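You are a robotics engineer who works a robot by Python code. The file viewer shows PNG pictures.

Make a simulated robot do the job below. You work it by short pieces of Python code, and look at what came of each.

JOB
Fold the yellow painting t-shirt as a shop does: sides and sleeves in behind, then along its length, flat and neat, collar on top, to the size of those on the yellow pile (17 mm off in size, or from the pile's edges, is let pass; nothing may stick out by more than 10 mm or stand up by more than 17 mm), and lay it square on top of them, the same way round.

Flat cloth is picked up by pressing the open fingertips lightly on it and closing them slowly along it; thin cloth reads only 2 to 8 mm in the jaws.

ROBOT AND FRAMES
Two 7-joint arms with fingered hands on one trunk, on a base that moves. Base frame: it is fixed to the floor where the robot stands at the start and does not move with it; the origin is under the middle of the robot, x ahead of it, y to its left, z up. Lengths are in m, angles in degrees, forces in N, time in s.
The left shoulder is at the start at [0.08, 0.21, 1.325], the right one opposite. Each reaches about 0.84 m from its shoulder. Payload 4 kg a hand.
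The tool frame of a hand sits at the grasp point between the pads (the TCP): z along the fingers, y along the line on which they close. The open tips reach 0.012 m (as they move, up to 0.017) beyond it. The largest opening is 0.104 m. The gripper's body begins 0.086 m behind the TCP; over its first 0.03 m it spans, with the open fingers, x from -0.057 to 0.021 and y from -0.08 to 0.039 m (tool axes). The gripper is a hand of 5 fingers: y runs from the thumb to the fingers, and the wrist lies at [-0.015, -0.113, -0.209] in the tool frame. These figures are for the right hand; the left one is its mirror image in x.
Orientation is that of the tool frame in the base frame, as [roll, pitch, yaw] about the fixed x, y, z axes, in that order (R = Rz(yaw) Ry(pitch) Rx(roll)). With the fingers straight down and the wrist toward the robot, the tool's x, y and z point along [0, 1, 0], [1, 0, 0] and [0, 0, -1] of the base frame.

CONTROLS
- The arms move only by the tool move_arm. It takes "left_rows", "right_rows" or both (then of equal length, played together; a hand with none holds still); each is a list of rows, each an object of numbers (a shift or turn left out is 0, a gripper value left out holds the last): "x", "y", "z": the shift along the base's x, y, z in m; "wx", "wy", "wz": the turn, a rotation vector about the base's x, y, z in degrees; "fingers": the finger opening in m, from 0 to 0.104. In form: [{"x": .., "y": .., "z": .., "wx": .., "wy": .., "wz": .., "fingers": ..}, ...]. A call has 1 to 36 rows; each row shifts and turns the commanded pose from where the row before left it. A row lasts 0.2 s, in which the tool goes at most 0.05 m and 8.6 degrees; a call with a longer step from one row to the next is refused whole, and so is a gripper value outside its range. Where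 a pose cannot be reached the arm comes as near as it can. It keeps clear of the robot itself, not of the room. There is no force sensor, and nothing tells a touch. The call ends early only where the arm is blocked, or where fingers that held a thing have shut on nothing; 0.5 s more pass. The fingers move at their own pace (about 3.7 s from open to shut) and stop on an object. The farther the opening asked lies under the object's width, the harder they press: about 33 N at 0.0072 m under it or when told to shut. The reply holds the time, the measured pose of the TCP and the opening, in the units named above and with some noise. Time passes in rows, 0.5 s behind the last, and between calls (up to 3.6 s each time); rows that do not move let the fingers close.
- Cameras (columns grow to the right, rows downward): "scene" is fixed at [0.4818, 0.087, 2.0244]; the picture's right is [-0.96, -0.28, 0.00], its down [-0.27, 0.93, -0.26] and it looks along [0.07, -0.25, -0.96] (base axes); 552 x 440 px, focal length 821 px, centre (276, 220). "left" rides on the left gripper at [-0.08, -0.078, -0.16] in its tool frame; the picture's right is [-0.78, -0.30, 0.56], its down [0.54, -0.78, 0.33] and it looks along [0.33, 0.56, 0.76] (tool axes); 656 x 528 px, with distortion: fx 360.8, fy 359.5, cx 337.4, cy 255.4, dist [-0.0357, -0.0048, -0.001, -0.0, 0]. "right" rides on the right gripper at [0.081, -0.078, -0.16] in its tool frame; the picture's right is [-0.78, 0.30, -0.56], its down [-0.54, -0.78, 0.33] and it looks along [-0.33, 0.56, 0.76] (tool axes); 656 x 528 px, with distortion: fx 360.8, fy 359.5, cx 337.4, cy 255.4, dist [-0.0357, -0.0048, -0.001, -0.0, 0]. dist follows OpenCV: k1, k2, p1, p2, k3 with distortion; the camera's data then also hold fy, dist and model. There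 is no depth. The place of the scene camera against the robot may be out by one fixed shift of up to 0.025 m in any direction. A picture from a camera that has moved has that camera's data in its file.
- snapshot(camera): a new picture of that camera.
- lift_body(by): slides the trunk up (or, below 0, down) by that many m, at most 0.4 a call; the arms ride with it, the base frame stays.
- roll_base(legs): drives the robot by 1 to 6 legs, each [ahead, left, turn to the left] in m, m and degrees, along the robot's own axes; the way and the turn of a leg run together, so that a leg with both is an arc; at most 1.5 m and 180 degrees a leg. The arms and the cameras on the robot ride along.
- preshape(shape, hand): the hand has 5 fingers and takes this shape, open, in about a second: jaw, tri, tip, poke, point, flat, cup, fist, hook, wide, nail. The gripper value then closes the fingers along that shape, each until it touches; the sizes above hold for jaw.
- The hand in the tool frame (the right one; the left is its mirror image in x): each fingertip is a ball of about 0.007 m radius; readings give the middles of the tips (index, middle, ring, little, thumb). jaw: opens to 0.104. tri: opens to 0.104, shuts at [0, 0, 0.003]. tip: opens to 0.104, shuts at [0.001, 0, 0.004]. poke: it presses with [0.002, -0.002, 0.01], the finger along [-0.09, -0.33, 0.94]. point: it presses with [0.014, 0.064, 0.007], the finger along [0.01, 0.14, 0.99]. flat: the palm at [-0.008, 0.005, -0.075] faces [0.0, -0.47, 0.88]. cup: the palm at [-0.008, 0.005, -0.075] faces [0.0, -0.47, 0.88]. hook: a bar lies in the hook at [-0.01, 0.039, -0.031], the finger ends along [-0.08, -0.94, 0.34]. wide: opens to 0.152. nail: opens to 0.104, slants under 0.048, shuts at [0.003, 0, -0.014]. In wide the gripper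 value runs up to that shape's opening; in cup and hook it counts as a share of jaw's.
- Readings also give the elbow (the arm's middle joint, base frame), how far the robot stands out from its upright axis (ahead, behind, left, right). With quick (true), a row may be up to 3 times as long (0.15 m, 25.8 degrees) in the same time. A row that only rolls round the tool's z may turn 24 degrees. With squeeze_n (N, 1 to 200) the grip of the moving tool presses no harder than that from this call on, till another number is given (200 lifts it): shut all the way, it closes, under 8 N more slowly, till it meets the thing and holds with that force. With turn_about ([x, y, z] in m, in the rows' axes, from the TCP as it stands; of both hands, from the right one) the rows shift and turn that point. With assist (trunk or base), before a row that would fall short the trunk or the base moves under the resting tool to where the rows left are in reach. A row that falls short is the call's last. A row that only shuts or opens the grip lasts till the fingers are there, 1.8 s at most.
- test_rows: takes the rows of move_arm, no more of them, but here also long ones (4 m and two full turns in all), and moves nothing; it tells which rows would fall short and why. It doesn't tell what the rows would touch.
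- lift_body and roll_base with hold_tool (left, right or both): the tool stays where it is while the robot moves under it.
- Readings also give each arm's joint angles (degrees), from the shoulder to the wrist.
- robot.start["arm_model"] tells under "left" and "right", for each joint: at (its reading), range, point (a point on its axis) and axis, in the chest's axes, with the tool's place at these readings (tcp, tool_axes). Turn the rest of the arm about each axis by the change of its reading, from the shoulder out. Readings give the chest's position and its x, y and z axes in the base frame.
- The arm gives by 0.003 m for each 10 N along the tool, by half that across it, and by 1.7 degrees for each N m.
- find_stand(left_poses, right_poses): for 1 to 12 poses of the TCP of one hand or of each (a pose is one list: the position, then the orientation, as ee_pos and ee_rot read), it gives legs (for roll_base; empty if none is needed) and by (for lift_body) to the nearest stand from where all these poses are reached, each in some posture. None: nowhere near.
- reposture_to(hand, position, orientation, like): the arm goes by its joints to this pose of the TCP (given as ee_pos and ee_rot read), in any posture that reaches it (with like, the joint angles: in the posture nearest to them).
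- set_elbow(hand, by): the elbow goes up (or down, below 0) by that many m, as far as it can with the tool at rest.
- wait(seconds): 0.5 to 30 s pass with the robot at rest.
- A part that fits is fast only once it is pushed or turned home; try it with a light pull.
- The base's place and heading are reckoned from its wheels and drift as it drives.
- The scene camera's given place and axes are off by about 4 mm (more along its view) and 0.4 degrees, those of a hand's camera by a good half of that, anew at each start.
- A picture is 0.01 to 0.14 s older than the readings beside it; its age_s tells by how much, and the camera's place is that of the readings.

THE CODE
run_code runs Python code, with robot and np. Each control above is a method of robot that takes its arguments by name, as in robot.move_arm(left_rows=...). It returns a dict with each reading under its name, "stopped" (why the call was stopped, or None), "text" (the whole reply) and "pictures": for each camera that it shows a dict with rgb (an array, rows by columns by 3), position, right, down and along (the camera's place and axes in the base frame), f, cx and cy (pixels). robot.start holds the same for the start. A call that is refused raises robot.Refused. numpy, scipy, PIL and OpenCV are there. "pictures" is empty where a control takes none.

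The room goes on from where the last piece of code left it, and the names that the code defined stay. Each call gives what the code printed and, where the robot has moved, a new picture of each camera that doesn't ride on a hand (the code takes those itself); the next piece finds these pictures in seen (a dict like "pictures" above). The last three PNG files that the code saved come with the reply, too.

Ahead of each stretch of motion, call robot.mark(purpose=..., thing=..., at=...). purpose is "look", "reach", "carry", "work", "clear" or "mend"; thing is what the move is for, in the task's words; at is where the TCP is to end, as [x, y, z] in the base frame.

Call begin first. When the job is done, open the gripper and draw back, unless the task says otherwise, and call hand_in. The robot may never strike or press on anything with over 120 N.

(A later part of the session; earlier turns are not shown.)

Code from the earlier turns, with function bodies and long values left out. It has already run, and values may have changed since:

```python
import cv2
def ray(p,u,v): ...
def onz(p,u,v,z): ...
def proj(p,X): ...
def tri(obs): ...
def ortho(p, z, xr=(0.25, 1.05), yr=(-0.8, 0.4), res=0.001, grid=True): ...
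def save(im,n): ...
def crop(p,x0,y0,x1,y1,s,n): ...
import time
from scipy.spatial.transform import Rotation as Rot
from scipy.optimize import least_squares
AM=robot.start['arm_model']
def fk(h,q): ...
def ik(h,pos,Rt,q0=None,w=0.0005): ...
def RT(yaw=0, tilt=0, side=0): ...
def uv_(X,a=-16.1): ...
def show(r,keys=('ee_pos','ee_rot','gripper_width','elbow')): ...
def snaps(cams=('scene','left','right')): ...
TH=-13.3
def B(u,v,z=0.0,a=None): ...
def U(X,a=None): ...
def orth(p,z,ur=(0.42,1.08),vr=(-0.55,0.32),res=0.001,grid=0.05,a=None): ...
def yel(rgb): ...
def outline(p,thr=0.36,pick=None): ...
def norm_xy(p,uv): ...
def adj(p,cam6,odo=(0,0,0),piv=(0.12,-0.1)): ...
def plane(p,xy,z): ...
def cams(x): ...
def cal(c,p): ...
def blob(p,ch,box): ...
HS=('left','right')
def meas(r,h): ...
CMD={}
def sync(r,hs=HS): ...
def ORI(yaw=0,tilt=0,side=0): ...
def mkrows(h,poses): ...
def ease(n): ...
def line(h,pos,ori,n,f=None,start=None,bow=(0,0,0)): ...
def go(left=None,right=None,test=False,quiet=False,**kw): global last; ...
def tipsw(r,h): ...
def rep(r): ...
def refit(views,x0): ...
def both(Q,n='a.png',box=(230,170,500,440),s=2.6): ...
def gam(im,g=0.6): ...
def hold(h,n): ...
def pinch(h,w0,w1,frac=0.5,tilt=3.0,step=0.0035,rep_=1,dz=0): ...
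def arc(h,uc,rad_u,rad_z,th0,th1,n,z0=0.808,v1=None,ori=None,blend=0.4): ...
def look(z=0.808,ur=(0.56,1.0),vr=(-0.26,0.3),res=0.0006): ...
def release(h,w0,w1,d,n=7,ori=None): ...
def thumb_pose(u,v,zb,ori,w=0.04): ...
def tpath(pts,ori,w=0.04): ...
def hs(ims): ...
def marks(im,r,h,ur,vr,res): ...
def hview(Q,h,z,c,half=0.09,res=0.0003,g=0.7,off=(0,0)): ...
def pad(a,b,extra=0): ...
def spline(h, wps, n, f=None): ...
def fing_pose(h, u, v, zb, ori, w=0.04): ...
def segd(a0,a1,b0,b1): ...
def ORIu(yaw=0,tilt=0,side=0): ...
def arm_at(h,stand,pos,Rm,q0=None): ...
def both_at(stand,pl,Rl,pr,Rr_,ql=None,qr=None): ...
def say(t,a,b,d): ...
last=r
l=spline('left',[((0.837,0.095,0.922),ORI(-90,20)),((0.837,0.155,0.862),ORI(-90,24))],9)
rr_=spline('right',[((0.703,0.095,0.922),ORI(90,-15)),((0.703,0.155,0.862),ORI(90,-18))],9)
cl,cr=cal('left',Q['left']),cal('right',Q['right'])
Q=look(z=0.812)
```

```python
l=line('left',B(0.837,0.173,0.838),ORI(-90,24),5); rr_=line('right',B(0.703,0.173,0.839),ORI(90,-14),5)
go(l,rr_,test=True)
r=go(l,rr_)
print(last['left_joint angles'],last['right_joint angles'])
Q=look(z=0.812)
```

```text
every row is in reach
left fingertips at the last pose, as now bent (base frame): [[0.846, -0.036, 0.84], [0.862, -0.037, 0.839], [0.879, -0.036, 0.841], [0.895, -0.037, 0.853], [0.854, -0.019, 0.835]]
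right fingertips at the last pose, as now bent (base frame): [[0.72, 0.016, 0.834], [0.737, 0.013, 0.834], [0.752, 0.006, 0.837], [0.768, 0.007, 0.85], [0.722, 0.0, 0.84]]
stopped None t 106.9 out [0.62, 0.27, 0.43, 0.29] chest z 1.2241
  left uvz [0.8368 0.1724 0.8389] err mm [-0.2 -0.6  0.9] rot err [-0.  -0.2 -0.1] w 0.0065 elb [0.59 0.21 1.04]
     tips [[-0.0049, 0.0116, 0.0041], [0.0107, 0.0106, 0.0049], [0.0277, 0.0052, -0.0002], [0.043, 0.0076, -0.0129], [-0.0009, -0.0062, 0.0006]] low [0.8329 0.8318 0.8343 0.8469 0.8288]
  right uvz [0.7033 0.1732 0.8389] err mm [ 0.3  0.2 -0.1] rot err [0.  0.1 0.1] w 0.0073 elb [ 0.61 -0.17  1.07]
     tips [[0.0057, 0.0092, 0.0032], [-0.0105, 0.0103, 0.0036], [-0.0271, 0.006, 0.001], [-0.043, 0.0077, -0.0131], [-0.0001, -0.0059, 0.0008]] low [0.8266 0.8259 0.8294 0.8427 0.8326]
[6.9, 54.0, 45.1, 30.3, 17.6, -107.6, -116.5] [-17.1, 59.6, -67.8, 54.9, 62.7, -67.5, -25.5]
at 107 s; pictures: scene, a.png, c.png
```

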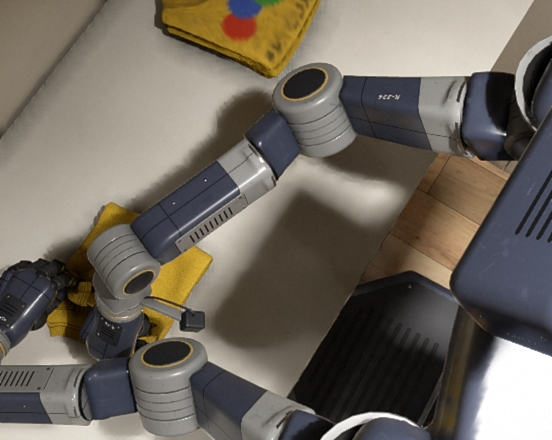

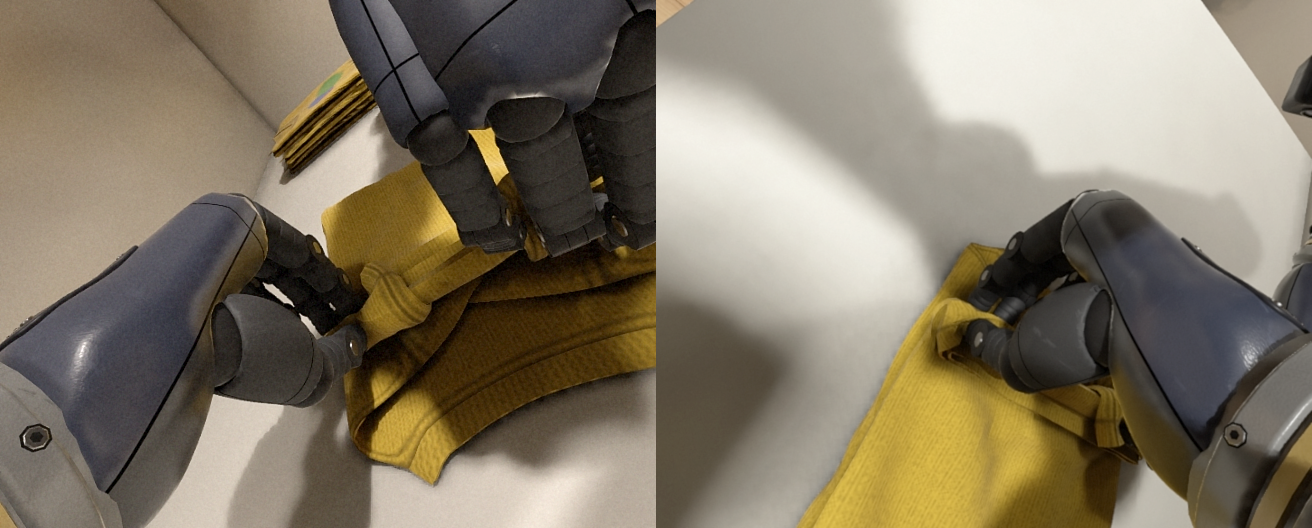

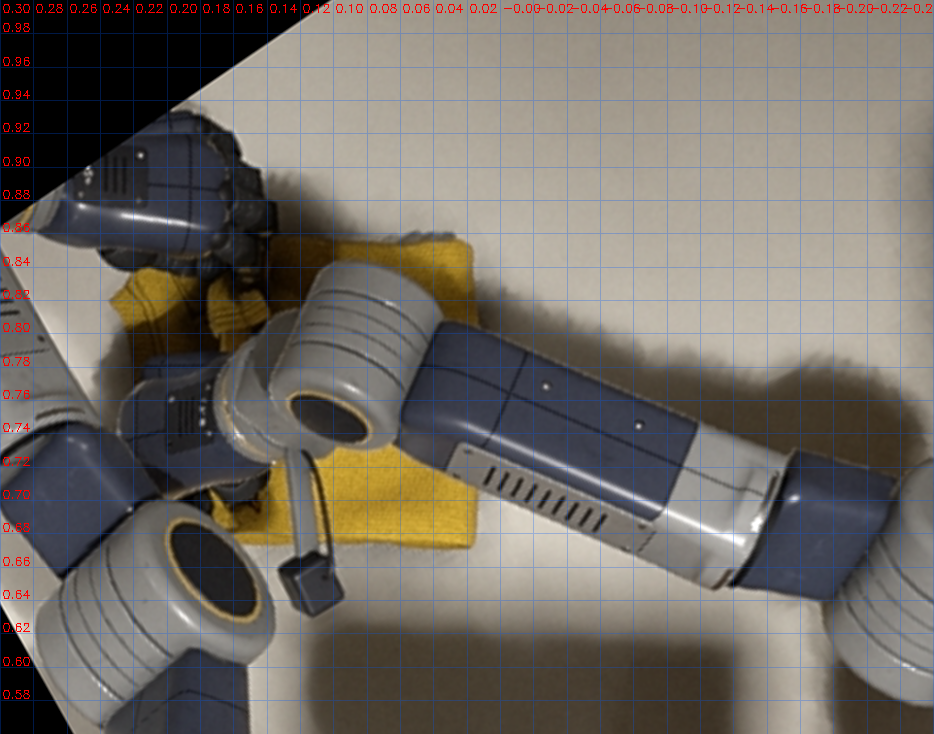

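```python
robot.mark(purpose='clear',thing='hem of the t-shirt',at=B(0.82,0.155,0.86).tolist())
oL=ORI(-90,-14); oR=ORI(90,20)
a=release('left',0.006,0.05,B(0,0.0,0.016),n=8); b=release('right',0.006,0.05,B(0,0.0,0.012),n=8)
l=a+line('left',fing_pose('left',0.824,0.118,0.840,oL,0.05),oL,7,0.05,start=a[-1],bow=(0,0,0.010))
rr_=b+line('right',thumb_pose(0.712,0.118,0.840,oR,0.05),oR,7,0.05,start=b[-1],bow=(0,0,0.010))
go(l,rr_,test=True)
r=go(l,rr_)
Q=look(z=0.815)
save(hs([gam(orth(cal(h,Q[h]),0.825,(0.66,0.88),(0.06,0.26),0.00033,0.02),0.65) for h in HS]),'b.png')
```

```text
every row is in reach
left fingertips at the last pose, as now bent (base frame): [[0.826, -0.055, 0.852], [0.842, -0.056, 0.853], [0.858, -0.057, 0.858], [0.873, -0.066, 0.869], [0.834, -0.039, 0.86]]
right fingertips at the last pose, as now bent (base frame): [[0.723, -0.01, 0.861], [0.74, -0.013, 0.861], [0.755, -0.021, 0.862], [0.769, -0.028, 0.876], [0.725, -0.027, 0.858]]
stopped None t 110.5 out [0.6, 0.27, 0.29, 0.32] chest z 1.2256
  left uvz [0.8214 0.1468 0.8592] err mm [-0.1 -1.3  0.6] rot err [-0.1 -0.2  0.1] w 0.0489 elb [0.56 0.13 1.01]
     tips [[-0.0054, 0.0314, 0.004], [0.0107, 0.0323, 0.0045], [0.0269, 0.0325, -0.0001], [0.043, 0.0352, -0.0125], [0.0014, -0.0327, 0.0029]] low [0.8408 0.8401 0.8446 0.856  0.8572]
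  right uvz [0.7124 0.1471 0.8609] err mm [ 0.4 -0.1  0.1] rot err [ 0.4  0.2 -0. ] w 0.0481 elb [ 0.54 -0.27  0.99]
     tips [[0.0064, 0.0322, 0.0034], [-0.0105, 0.0314, 0.0044], [-0.0284, 0.0322, -0.0002], [-0.0425, 0.034, -0.0119], [0.0001, -0.0331, 0.0033]] low [0.8619 0.8606 0.8651 0.8766 0.8393]
at 111 s; pictures: scene, a.png, c.png, b.png
```

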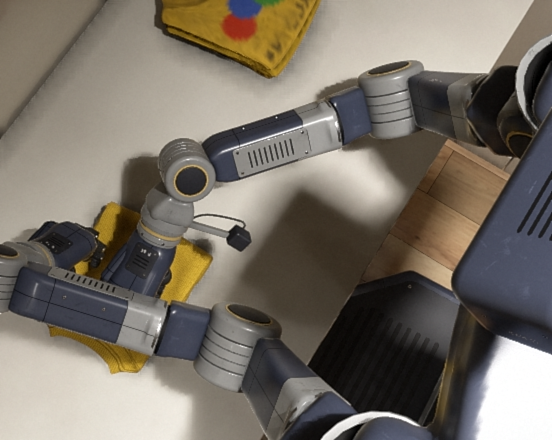

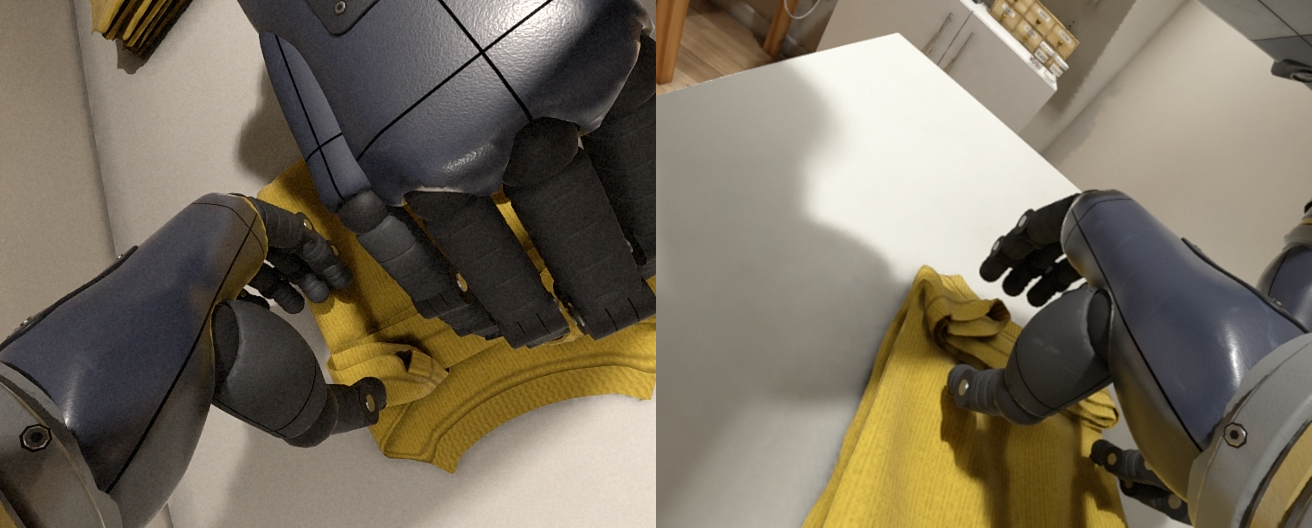

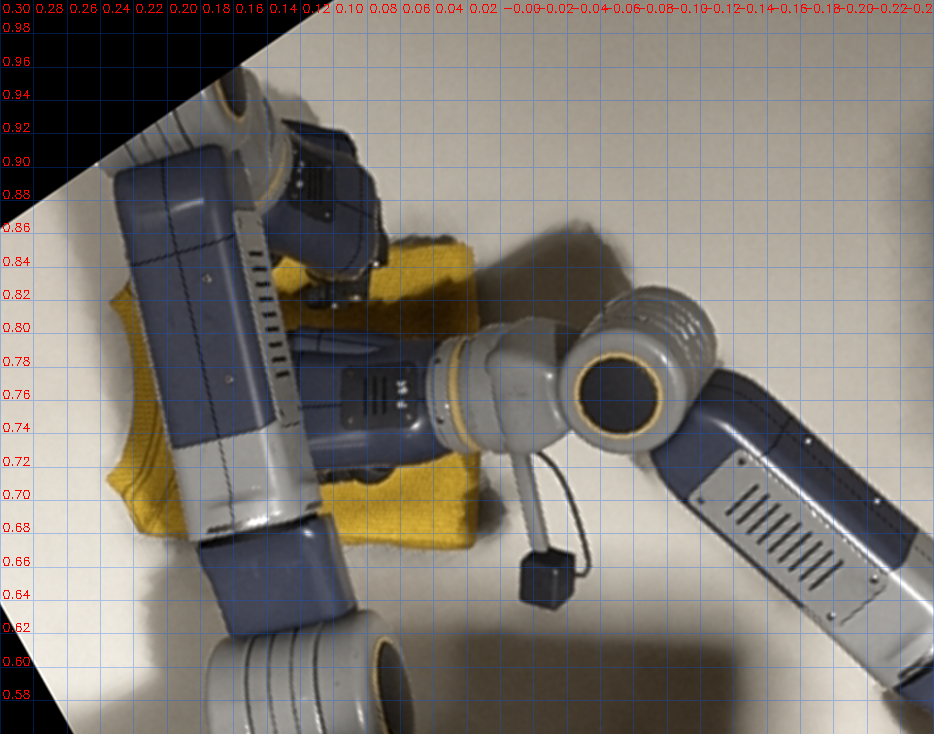

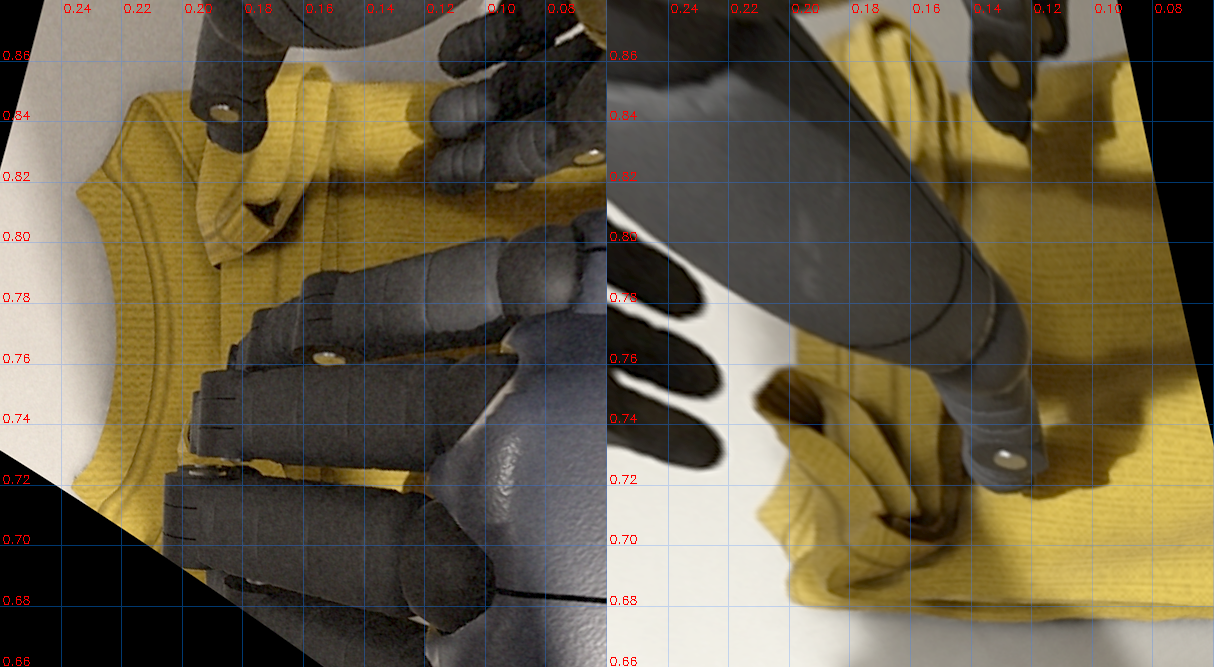

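```python
robot.mark(purpose='work',thing='doubled hem of the t-shirt',at=B(0.82,0.27,0.86).tolist())
vs=np.r_[0.124,0.133,np.linspace(0.143,0.238,11),0.246,0.249]
zs=np.r_[0.831,0.8255,np.interp(np.linspace(0.143,0.238,11),[0.143,0.175,0.205,0.238],[0.8245,0.8225,0.818,0.8155]),0.824,0.846]
l=[(fing_pose('left',0.826,v,z,oL,0.05),oL,None) for v,z in zip(vs,zs)]
rr_=[(thumb_pose(0.712,v,z,oR,0.05),oR,None) for v,z in zip(vs,zs)]
go(l,rr_,test=True)
r=go(l,rr_)
Q=look(z=0.815)
save(hs([gam(orth(cal(h,Q[h]),0.815,(0.66,0.88),(0.08,0.28),0.00033,0.02),0.65) for h in HS]),'b.png')
```

```text
every row is in reach
left fingertips at the last pose, as now bent (base frame): [[0.853, 0.053, 0.854], [0.869, 0.05, 0.854], [0.884, 0.044, 0.857], [0.899, 0.036, 0.869], [0.874, 0.113, 0.87]]
right fingertips at the last pose, as now bent (base frame): [[0.759, 0.138, 0.874], [0.775, 0.134, 0.874], [0.791, 0.129, 0.878], [0.805, 0.123, 0.89], [0.75, 0.077, 0.853]]
stopped None t 114.1 out [0.61, 0.27, 0.41, 0.29] chest z 1.2241
  left uvz [0.8236 0.2783 0.8651] err mm [ 0.1 -0.8  0.5] rot err [-0.2 -0.1 -0. ] w 0.0491 elb [0.58 0.19 1.02]
     tips [[-0.0054, 0.0314, 0.004], [0.0107, 0.0323, 0.0045], [0.0269, 0.0325, -0.0001], [0.043, 0.0352, -0.0125], [0.0014, -0.0327, 0.0029]] low [0.8467 0.8461 0.8505 0.862  0.8631]
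  right uvz [0.7125 0.2779 0.8672] err mm [ 0.5 -0.4  0.4] rot err [0.2 0.1 0.1] w 0.0481 elb [ 0.58 -0.17  1.03]
     tips [[0.0064, 0.0322, 0.0034], [-0.0105, 0.0314, 0.0044], [-0.0284, 0.0322, -0.0002], [-0.0425, 0.034, -0.0119], [0.0001, -0.0331, 0.0033]] low [0.8682 0.8669 0.8714 0.883  0.8457]
at 114 s; pictures: scene, a.png, c.png, b.png
```

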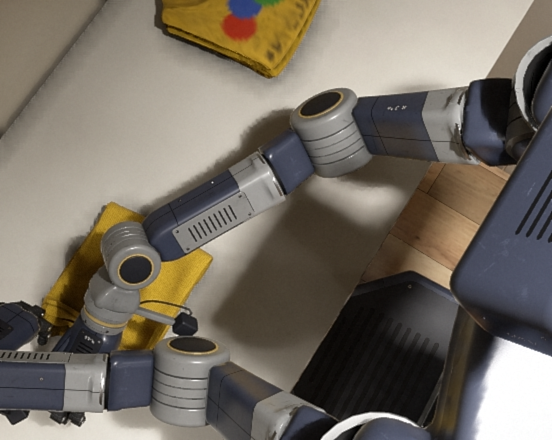

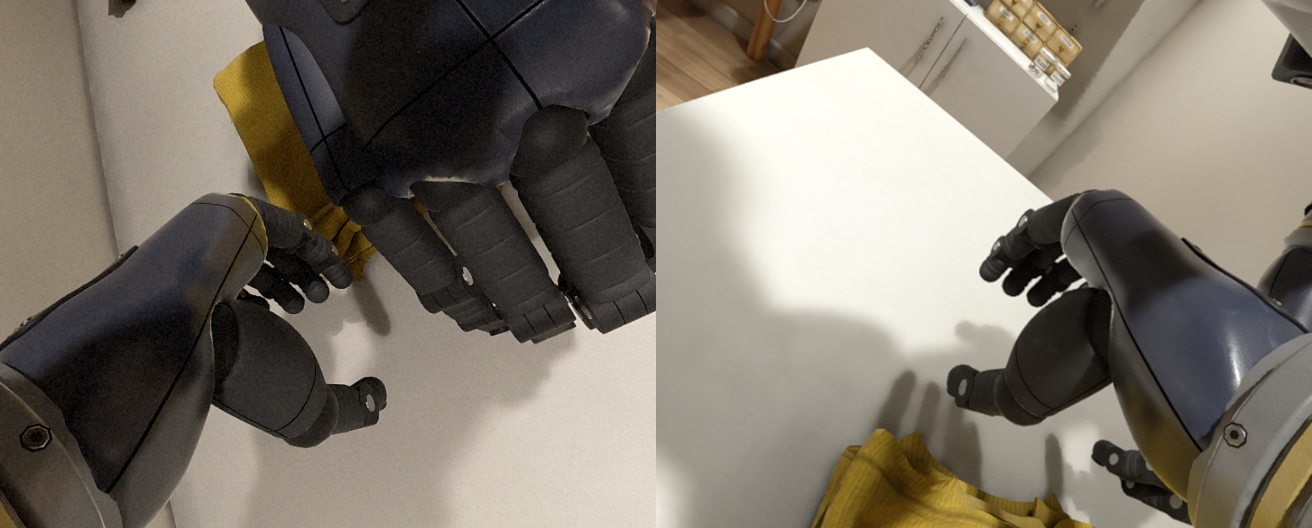

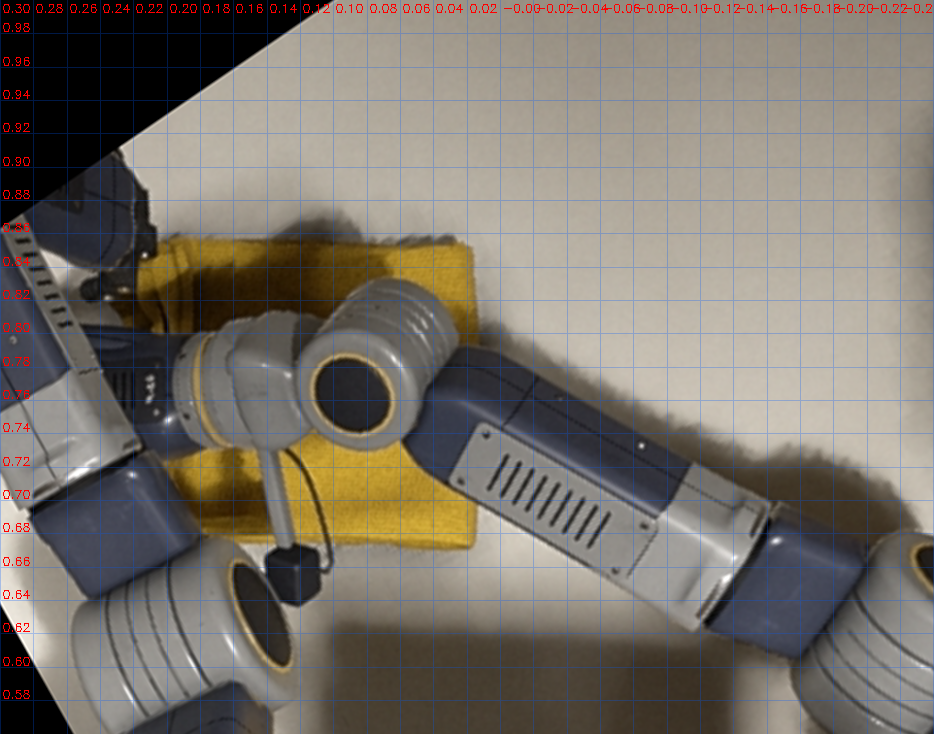

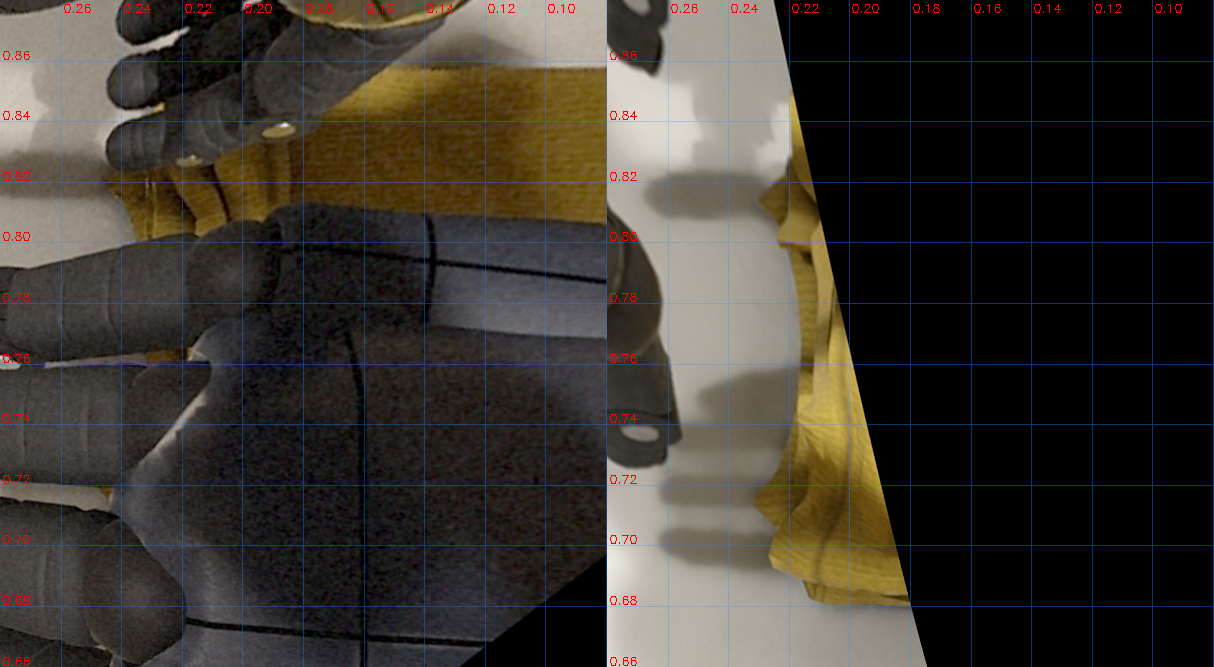

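```python
def swivel_solutions(h,stand,pos,Rm):
    # family of postures over the elbow's swivel
    u0,v0,hd,H=stand; Rz=Rot.from_euler('z',hd,degrees=True).as_matrix(); o=np.array([u0,v0,H])
    pc=Rz.T@(np.array(pos)-o); Rc=Rz.T@Rm; lo,hi=np.array(AM[h]['range']).T; sg=1 if h=='left' else -1; out=[]
    q=np.array([-40,40,50,80,-15,-70,-10.])*[sg,1,sg,1,sg,1,sg]
    for q3 in (50,65,80,95,110,35):
        if q3==35 and out: q=out[0]['q']
        def f(q):
            p,R_,pts=fk(h,q); return np.r_[(p-pc)*200,Rot.from_matrix(R_@Rc.T).as_rotvec()*40,(q[2]-sg*q3)*0.01]
        r=least_squares(f,np.clip(q,lo+2.1,hi-2.1),bounds=(lo+2,hi-2),max_nfev=14); q=r.x
        p,R_,pts=fk(h,q); W=pts@Rz.T+o
        if np.linalg.norm(p-pc)>0.001 or np.linalg.norm(Rot.from_matrix(R_@Rc.T).as_rotvec())>0.01: continue
        cam=np.array(pos)+Rm@np.array([-0.086*sg,-0.086,-0.171])
        out.append(dict(q=q,mar=np.minimum(q-lo,hi-q).min(),elb=W[3],caps=[(W[1],W[3],0.055),(W[3],W[5],0.045),(W[5],np.array(pos)+Rm@np.array([0.015*sg,0,-0.04]),0.042),(cam,cam,0.022)]))
    return out
def best(tag,stand,pl,Rl,pr,Rr_):
    A=swivel_solutions('left',stand,pl,Rl); Bs=swivel_solutions('right',stand,pr,Rr_); res=[]
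    for a in A:
        for b in Bs:
            G=np.array([[segd(x[0],x[1],y[0],y[1])-x[2]-y[2] for y in b['caps']] for x in a['caps']]); hand=G[2:,2:].min(); G[2:,2:]=9
            res.append((min(a['mar']/300,b['mar']/300,G.min()),a,b,G.min(),hand))
    if not res: print(tag,stand,'none',len(A),len(Bs)); return
    s,a,b,g,hand=max(res,key=lambda t:t[0]); g0=res[0][3]
    print(tag,stand,'L m%.0f'%a['mar'],a['elb'].round(2),'q3 %.0f'%a['q'][2],'R m%.0f'%b['mar'],b['elb'].round(2),'q3 %.0f'%b['q'][2],'arms %.3f (first %.3f) hands %.3f'%(g,g0,hand),len(A),len(Bs))
t0=time.time()
for st in [(0.284,-0.02,0,1.225),(0.25,0.15,0,1.225),(0.22,0.2,-15,1.225),(0.2,0.28,-25,1.225),(0.2,0.28,-25,1.28),(0.22,0.33,-35,1.28)]:
    best('pick -55',st,(0.835,0.19,0.82),ORIu(-90,2,-5),(0.705,0.19,0.82),ORIu(-55,2,8))
    if time.time()-t0>50: break
print(time.time()-t0)
```

```text
pick -55 (0.284, -0.02, 0, 1.225) L m19 [0.64 0.14 1.13] q3 99 R m18 [ 0.51 -0.02  1.07] q3 -35 arms 0.011 (first -0.088) hands 0.021 6 6
pick -55 (0.25, 0.15, 0, 1.225) L m21 [0.6  0.26 1.15] q3 110 R m8 [ 0.48 -0.01  0.97] q3 -47 arms 0.024 (first -0.034) hands 0.021 6 6
pick -55 (0.22, 0.2, -15, 1.225) L m32 [0.6  0.24 1.15] q3 110 R m18 [ 0.46 -0.    1.02] q3 -62 arms 0.029 (first -0.055) hands 0.021 6 6
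pick -55 (0.2, 0.28, -25, 1.225) L m32 [0.59 0.27 1.14] q3 105 R m26 [0.4  0.04 1.02] q3 -60 arms 0.019 (first -0.023) hands 0.021 6 6
pick -55 (0.2, 0.28, -25, 1.28) L m18 [0.61 0.31 1.17] q3 110 R m35 [0.38 0.06 1.05] q3 -50 arms 0.037 (first 0.004) hands 0.021 6 6
pick -55 (0.22, 0.33, -35, 1.28) L m38 [0.6  0.27 1.16] q3 103 R m39 [0.36 0.08 1.06] q3 -55 arms 0.031 (first -0.014) hands 0.021 6 6
1.2243621349334717
at 114 s; pictures: none, as the robot has not moved
```

```python
for st in [(0.30,-0.17,0,1.30),(0.30,-0.12,-15,1.30),(0.31,-0.15,-20,1.28),(0.31,-0.15,-25,1.28),(0.31,-0.22,-10,1.28)]:
    best('par hang',st,(0.75,-0.292,1.05),ORIu(-8,5,-14),(0.755,-0.425,1.05),ORIu(8,5,14))
    best('par end ',st,(0.895,-0.285,0.89),ORIu(-2,-15,-16),(0.902,-0.418,0.89),ORIu(0,-15,16))
    best('opp hang',st,(0.75,-0.292,1.05),ORIu(0,5,0),(0.755,-0.425,1.05),ORIu(125,0,-15))
    best('opp end ',st,(0.895,-0.285,0.89),ORIu(0,-15,0),(0.902,-0.418,0.89),ORIu(125,0,-20))
print(ORIu(125,0,-20)@[-0.015,-0.113,-0.209],ORIu(125,0,20)@[-0.015,-0.113,-0.209])
```

```text
par hang (0.3, -0.17, 0, 1.3) L m32 [ 0.42 -0.11  1.04] q3 32 R m30 [ 0.4  -0.55  1.06] q3 -64 arms 0.122 (first 0.122) hands 0.034 6 6
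par end  (0.3, -0.17, 0, 1.3) L m33 [ 0.55 -0.12  1.12] q3 38 R m52 [ 0.55 -0.55  1.13] q3 -70 arms 0.105 (first 0.105) hands 0.020 6 6
opp hang (0.3, -0.17, 0, 1.3) L m29 [ 0.41 -0.15  1.07] q3 35 R m28 [ 0.51 -0.65  1.27] q3 -91 arms 0.140 (first 0.131) hands 0.062 6 6
opp end  (0.3, -0.17, 0, 1.3) none 6 0
par hang (0.3, -0.12, -15, 1.3) L m32 [ 0.43 -0.09  1.04] q3 41 R m34 [ 0.39 -0.52  1.07] q3 -51 arms 0.122 (first 0.122) hands 0.034 6 6
par end  (0.3, -0.12, -15, 1.3) L m47 [ 0.55 -0.13  1.1 ] q3 50 R m24 [ 0.57 -0.5   1.23] q3 -110 arms 0.105 (first 0.105) hands 0.020 6 6
opp hang (0.3, -0.12, -15, 1.3) L m30 [ 0.41 -0.14  1.08] q3 45 R m26 [ 0.5  -0.59  1.31] q3 -103 arms 0.126 (first 0.114) hands 0.062 6 6
opp end  (0.3, -0.12, -15, 1.3) none 6 0
par hang (0.31, -0.15, -20, 1.28) L m28 [ 0.42 -0.14  1.03] q3 54 R m31 [ 0.4  -0.54  1.05] q3 -46 arms 0.122 (first 0.122) hands 0.034 6 6
par end  (0.31, -0.15, -20, 1.28) L m43 [ 0.55 -0.16  1.06] q3 50 R m27 [ 0.57 -0.52  1.22] q3 -110 arms 0.105 (first 0.105) hands 0.020 6 6
opp hang (0.31, -0.15, -20, 1.28) L m25 [ 0.41 -0.17  1.05] q3 49 R m23 [ 0.5  -0.61  1.27] q3 -92 arms 0.130 (first 0.123) hands 0.062 6 6
opp end  (0.31, -0.15, -20, 1.28) none 6 0
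par hang (0.31, -0.15, -25, 1.28) L m28 [ 0.42 -0.15  1.03] q3 58 R m35 [ 0.4  -0.55  1.06] q3 -49 arms 0.122 (first 0.122) hands 0.034 6 6
par end  (0.31, -0.15, -25, 1.28) L m40 [ 0.55 -0.16  1.04] q3 50 R m13 [ 0.56 -0.49  1.21] q3 -110 arms 0.105 (first 0.105) hands 0.020 6 6
opp hang (0.31, -0.15, -25, 1.28) L m26 [ 0.4  -0.19  1.07] q3 58 R m22 [ 0.49 -0.6   1.28] q3 -94 arms 0.125 (first 0.117) hands 0.062 6 6
opp end  (0.31, -0.15, -25, 1.28) none 6 0
par hang (0.31, -0.22, -10, 1.28) L m27 [ 0.41 -0.19  1.03] q3 56 R m27 [ 0.43 -0.58  1.03] q3 -49 arms 0.122 (first 0.122) hands 0.034 6 6
par end  (0.31, -0.22, -10, 1.28) L m42 [ 0.54 -0.19  1.06] q3 50 R m49 [ 0.57 -0.6   1.15] q3 -81 arms 0.105 (first 0.105) hands 0.020 6 6
opp hang (0.31, -0.22, -10, 1.28) L m25 [ 0.41 -0.21  1.04] q3 48 R m32 [ 0.52 -0.68  1.26] q3 -91 arms 0.147 (first 0.140) hands 0.062 6 6
opp end  (0.31, -0.22, -10, 1.28) none 6 0
[ 0.01780561 -0.12547991  0.20152606] [ 0.1349152  -0.04347889  0.19126546]
at 114 s; pictures: none, as the robot has not moved
```

```python
robot.mark(purpose='reach',thing='collar end of the folded t-shirt',at=B(0.835,0.19,0.82).tolist())
r=robot.lift_body(by=0.055); show(r)
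r=robot.roll_base(legs=[[-0.143,0.277,-27]]); last=r; show(r); sync(r); rep(r)
print(U(np.array(r['chest position'])).round(3),r['left_joint angles'],r['right_joint angles'])
Q=look(z=0.815,vr=(-0.12,0.4))
```

```text
stopped None t 115.3 base [0.2673, -0.0839, -13.1] out [0.61, 0.27, 0.41, 0.29] chest [0.2737, -0.0819, 1.28]
  left [0.8653, 0.0816, 0.9198] [-166.2, -0.1, -13.2] 0.0491 [0.6111, 0.05, 1.078]
  right [0.7574, 0.1064, 0.921] [159.8, -0.3, 166.8] 0.0481 [0.529, -0.297, 1.086]
stopped None t 117.9 base [0.2652, 0.2235, -39.8] out [0.6, 0.27, 0.41, 0.29] chest [0.2694, 0.2246, 1.28]
  left [0.8705, 0.102, 0.9199] [-166.3, -0.2, -40.3] 0.0491 [0.63, 0.188, 1.078]
  right [0.7861, 0.1731, 0.9215] [159.8, -0.2, 139.8] 0.0481 [0.4, -0.084, 1.086]
stopped None t 117.9 out [0.6, 0.27, 0.41, 0.29] chest z 1.28
  left uvz [0.8237 0.2995 0.9199] err mm [0. 0. 0.] rot err [0. 0. 0.] w 0.0491 elb [0.57 0.33 1.08]
     tips [[-0.0054, 0.0314, 0.004], [0.0107, 0.0323, 0.0045], [0.0269, 0.0325, -0.0001], [0.043, 0.0352, -0.0125], [0.0014, -0.0327, 0.0029]] low [0.9016 0.9009 0.9054 0.9169 0.9178]
  right uvz [0.7252 0.3493 0.9215] err mm [0. 0. 0.] rot err [0. 0. 0.] w 0.0481 elb [0.41 0.01 1.09]
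     tips [[0.0064, 0.0322, 0.0034], [-0.0105, 0.0314, 0.0044], [-0.0284, 0.0322, -0.0002], [-0.0425, 0.034, -0.0119], [0.0001, -0.0331, 0.0033]] low [0.9225 0.9212 0.9257 0.9373 0.9   ]
[0.211 0.281 1.28 ] [1.8, 51.0, 32.5, 55.8, -3.4, -110.8, -112.9] [-19.3, 51.9, -56.9, 49.9, 82.5, -40.6, -51.3]
at 118 s; pictures: scene, a.png, c.png
```

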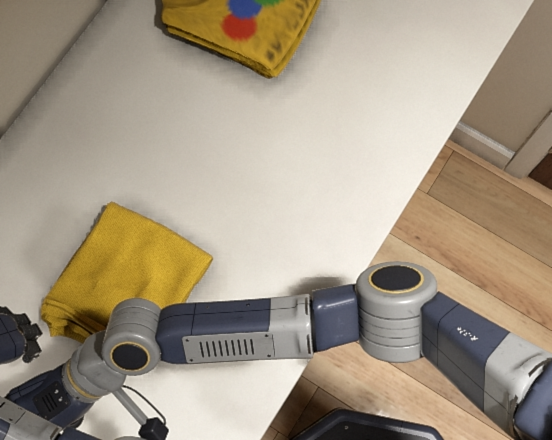

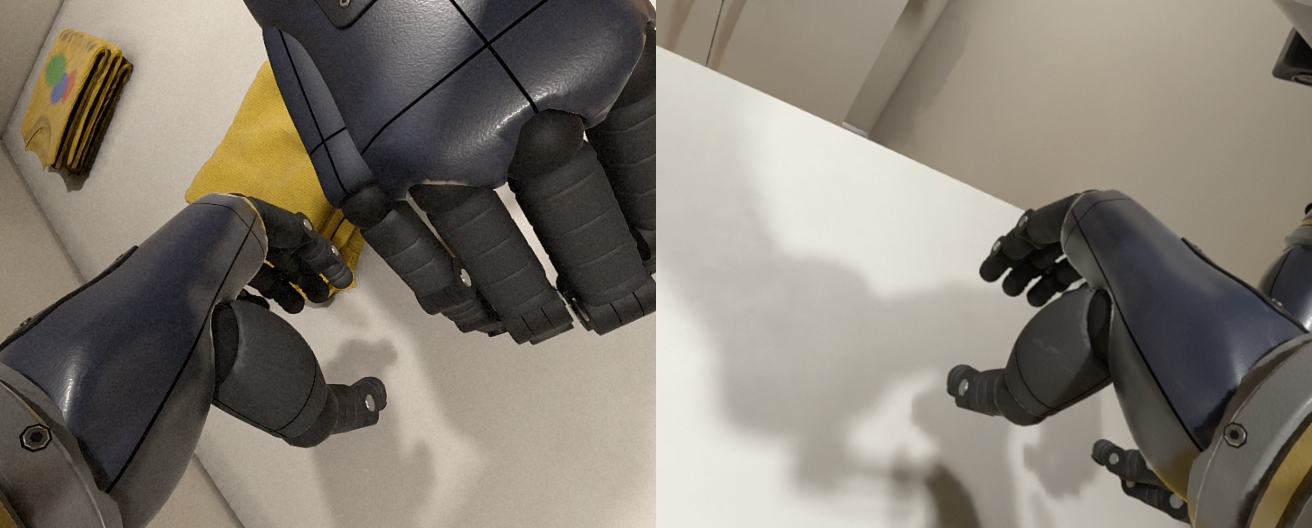

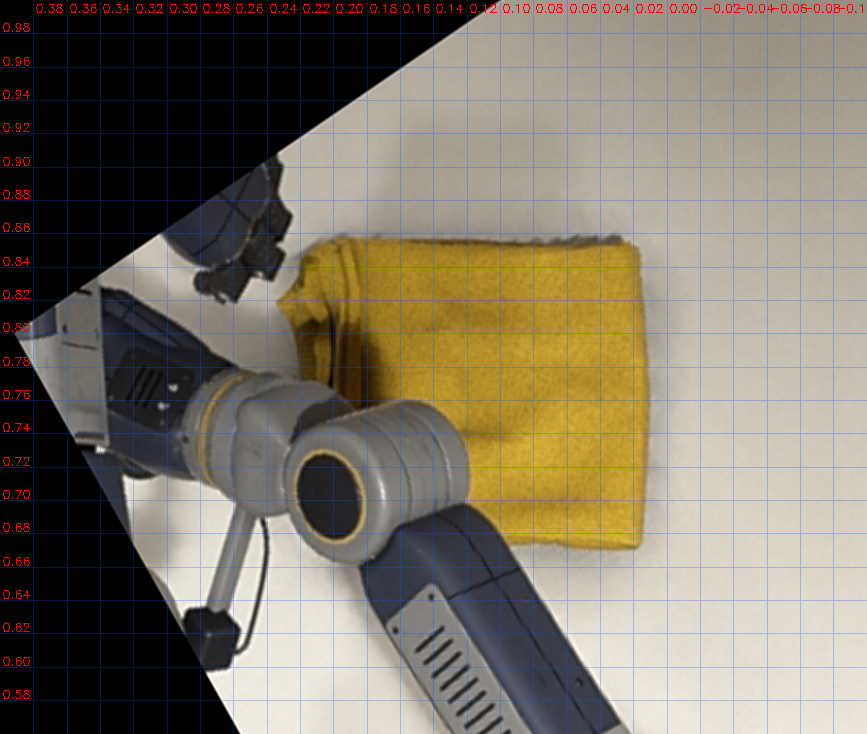

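```python
def family(h,stand,pos,Rm,q,rng=range(-90,121,15)):
    u0,v0,hd,H=stand; Rz=Rot.from_euler('z',hd,degrees=True).as_matrix(); o=np.array([u0,v0,H])
    pc=Rz.T@(np.array(pos)-o); Rc=Rz.T@Rm; lo,hi=np.array(AM[h]['range']).T; sg=1 if h=='left' else -1; out=[]
    rng=list(rng); i0=int(np.argmin([abs(sg*x-q[2]) for x in rng]))
    for seq in (rng[i0:],rng[:i0][::-1]):
        qq=np.array(q,float) if not out else out[0]['q']
        for q3 in seq:
            def f(q):
                p,R_,pts=fk(h,q); return np.r_[(p-pc)*200,Rot.from_matrix(R_@Rc.T).as_rotvec()*40,(q[2]-sg*q3)*0.01]
            r=least_squares(f,np.clip(qq,lo+2.1,hi-2.1),bounds=(lo+2,hi-2),max_nfev=25); qq=r.x
            p,R_,pts=fk(h,qq); W=pts@Rz.T+o
            if np.linalg.norm(p-pc)>0.001 or np.linalg.norm(Rot.from_matrix(R_@Rc.T).as_rotvec())>0.01: continue
            cam=np.array(pos)+Rm@np.array([-0.086*sg,-0.086,-0.171])
            out.append(dict(q=qq,mar=np.minimum(qq-lo,hi-qq).min(),elb=W[3],caps=[(W[1],W[3],0.055),(W[3],W[5],0.045),(W[5],np.array(pos)+Rm@np.array([0.015*sg,0,-0.04]),0.042),(cam,cam,0.022)]))
    return sorted(out,key=lambda d:sg*d['q'][2])
def gap(a,b):
    G=np.array([[segd(x[0],x[1],y[0],y[1])-x[2]-y[2] for y in b['caps']] for x in a['caps']]); hand=G[2:,2:].min(); G[2:,2:]=9; return G.min(),hand
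def stand_now():
    c=U(np.array(last['chest position'])); ax=np.array(last['chest axes']); return (c[0],c[1],last['robot x, y, heading'][2]-TH,c[2])
ST=stand_now(); print(ST)
Bs=family('right',ST,(0.705,0.19,0.82),ORIu(-55,2,8),last['right_joint angles'])
for b in Bs: print('R',b['q'].round(0),b['elb'].round(2),round(b['mar']))
b=max(Bs,key=lambda d:d['mar'])
for a in family('left',ST,(0.835,0.19,0.82),ORIu(-90,2,-5),last['left_joint angles']): print('L',a['q'].round(0),a['elb'].round(2),round(a['mar']),np.round(gap(a,b),3))
```

```text
(np.float64(0.2105052173536993), np.float64(0.2805513740242093), -26.499999999999996, np.float64(1.28))
R [ -81.   57.   90.   49. -103.  -47.   80.] [0.32 0.28 1.12] 26
R [-80.  51.  75.  49. -88. -53.  79.] [0.31 0.26 1.09] 27
R [-77.  45.  60.  49. -76. -59.  80.] [0.3  0.23 1.06] 30
R [-73.  41.  45.  49. -65. -64.  82.] [0.31 0.2  1.05] 34
R [-67.  38.  30.  49. -56. -68.  85.] [0.31 0.18 1.03] 40
R [-60.  37.  15.  49. -47. -72.  88.] [0.32 0.15 1.03] 43
R [-53.  36.  -0.  49. -39. -74.  91.] [0.33 0.13 1.03] 41
R [-46.  37. -15.  49. -30. -77.  95.] [0.34 0.11 1.03] 38
R [-39.  38. -30.  49. -22. -79.  99.] [0.36 0.09 1.03] 36
R [-33.  41. -45.  49. -12. -80. 103.] [0.37 0.07 1.05] 35
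R [-32.  42. -50.  49.  -9. -81. 105.] [0.38 0.06 1.05] 34
R [-25.  51. -75.  49.  11. -80. 115.] [0.42 0.04 1.09] 35
R [-24.  57. -90.  49.  24. -78. 121.] [0.44 0.03 1.12] 37
R [ -25.   64. -105.   49.   38.  -75.  127.] [0.46 0.03 1.16] 40
R [ -28.   71. -120.   49.   52.  -70.  133.] [0.47 0.05 1.19] 27
L [ 29.  62. -90.  29. 119. -57. -80.] [0.64 0.47 1.14] 27 [0.058 0.021]
L [ 28.  58. -75.  29. 104. -60. -79.] [0.63 0.46 1.12] 27 [0.05  0.021]
L [ 27.  55. -60.  29.  90. -64. -78.] [0.61 0.45 1.1 ] 27 [0.042 0.021]
L [ 24.  52. -45.  29.  76. -68. -79.] [0.6  0.44 1.09] 27 [0.032 0.021]
L [ 21.  50. -30.  29.  64. -71. -80.] [0.59 0.42 1.08] 27 [0.021 0.021]
L [ 17.  49. -15.  29.  52. -73. -82.] [0.59 0.4  1.07] 27 [0.011 0.021]
L [ 12.  49.   0.  29.  40. -76. -84.] [0.58 0.38 1.07] 27 [0.002 0.021]
L [  8.  49.  15.  29.  29. -77. -87.] [0.58 0.36 1.07] 27 [-0.004  0.021]
L [  4.  50.  30.  29.  17. -79. -90.] [0.57 0.34 1.08] 27 [-0.007  0.021]
L [  1.  52.  45.  29.   5. -79. -93.] [0.57 0.32 1.09] 27 [-0.008  0.021]
L [ -2.  55.  60.  29.  -8. -79. -97.] [0.58 0.31 1.1 ] 27 [-0.007  0.021]
L [  -3.   58.   75.   29.  -22.  -78. -100.] [0.58 0.29 1.12] 27 [0.003 0.021]
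L [  -4.   62.   90.   29.  -36.  -76. -104.] [0.59 0.28 1.14] 27 [0.021 0.021]
L [  -3.   66.  105.   29.  -50.  -74. -107.] [0.6  0.28 1.16] 27 [0.034 0.021]
L [  -2.   70.  120.   29.  -65.  -70. -109.] [0.62 0.28 1.19] 27 [0.045 0.021]
at 118 s; pictures: none, as the robot has not moved
```

```python
rr_=line('right',B(0.675,0.19,0.915),ORI(-22,3,6),13,0.06)
go(None,rr_,test=True)
r=go(None,rr_)
tp=(0.838,0.235,0.905); to=ORI(-90,2,-5)
fam=family('left',stand_now(),tp,ORIu(-90,2,-5),last['left_joint angles'])
like=min(fam,key=lambda d:abs(d['q'][2]+55)); print(like['q'].round(0),like['elb'].round(2),like['mar'])
try:
    r=robot.reposture_to(hand='left',position=B(*tp).tolist(),orientation=to.as_euler('xyz',degrees=True).tolist(),like=like['q'].tolist())
    last=r; CMD['left']=(B(*tp),to); rep(r); print(r['left_joint angles'])
except robot.Refused as e: print('refused',e)
Q=look(z=0.815,vr=(-0.12,0.4))
save(hs([gam(orth(cal(h,Q[h]),0.815,(0.64,0.90),(0.0,0.28),0.0004,0.02),0.65) for h in HS]),'b.png')
```

```text
every row is in reach
right fingertips at the last pose, as now bent (base frame): [[0.73, 0.015, 0.914], [0.72, 0.001, 0.912], [0.71, -0.013, 0.914], [0.702, -0.027, 0.925], [0.673, 0.048, 0.911]]
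stopped None t 121.0 out [0.6, 0.27, 0.41, 0.29] chest z 1.2799
  left uvz [0.8238 0.2986 0.9201] err mm [ 0.1 -0.9  0.2] rot err [0.1 0.  0. ] w 0.0491 elb [0.57 0.33 1.08]
     tips [[-0.0054, 0.0314, 0.004], [0.0107, 0.0323, 0.0045], [0.0269, 0.0325, -0.0001], [0.043, 0.0352, -0.0125], [0.0014, -0.0327, 0.0029]] low [0.9017 0.901  0.9055 0.9169 0.9181]
  right uvz [0.6744 0.189  0.9157] err mm [-0.6 -1.   0.7] rot err [ 0.  -0.1 -0.1] w 0.0582 elb [0.33 0.01 1.02]
     tips [[0.0059, 0.0368, 0.0038], [-0.0113, 0.0372, 0.004], [-0.0279, 0.0368, -0.0002], [-0.0422, 0.0392, -0.0112], [-0.0004, -0.0381, 0.0033]] low [0.9075 0.9055 0.9079 0.9174 0.9033]
[ 39.  57. -60.  48.  85. -75. -68.] [0.61 0.51 1.11] 40.23061256168717
stopped None t 124.5 out [0.66, 0.27, 0.45, 0.29] chest z 1.2804
  left uvz [0.8378 0.2356 0.9048] err mm [-0.2  0.6 -0.2] rot err [-0.1  0.1 -0. ] w 0.0491 elb [0.6 0.5 1.1]
     tips [[-0.0054, 0.0314, 0.004], [0.0107, 0.0323, 0.0045], [0.0269, 0.0325, -0.0001], [0.043, 0.0352, -0.0125], [0.0014, -0.0327, 0.0029]] low [0.8954 0.8935 0.8967 0.9077 0.8936]
  right uvz [0.6747 0.1893 0.9157] err mm [-0.3 -0.7  0.7] rot err [-0.  -0.2 -0. ] w 0.0582 elb [0.33 0.01 1.02]
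     tips [[0.0059, 0.0368, 0.0038], [-0.0113, 0.0372, 0.004], [-0.0279, 0.0368, -0.0002], [-0.0422, 0.0392, -0.0112], [-0.0004, -0.0381, 0.0033]] low [0.9076 0.9056 0.908  0.9175 0.9033]
[39.4, 55.6, -55.9, 48.9, 81.0, -76.6, -67.5]
at 125 s; pictures: scene, a.png, c.png, b.png
```

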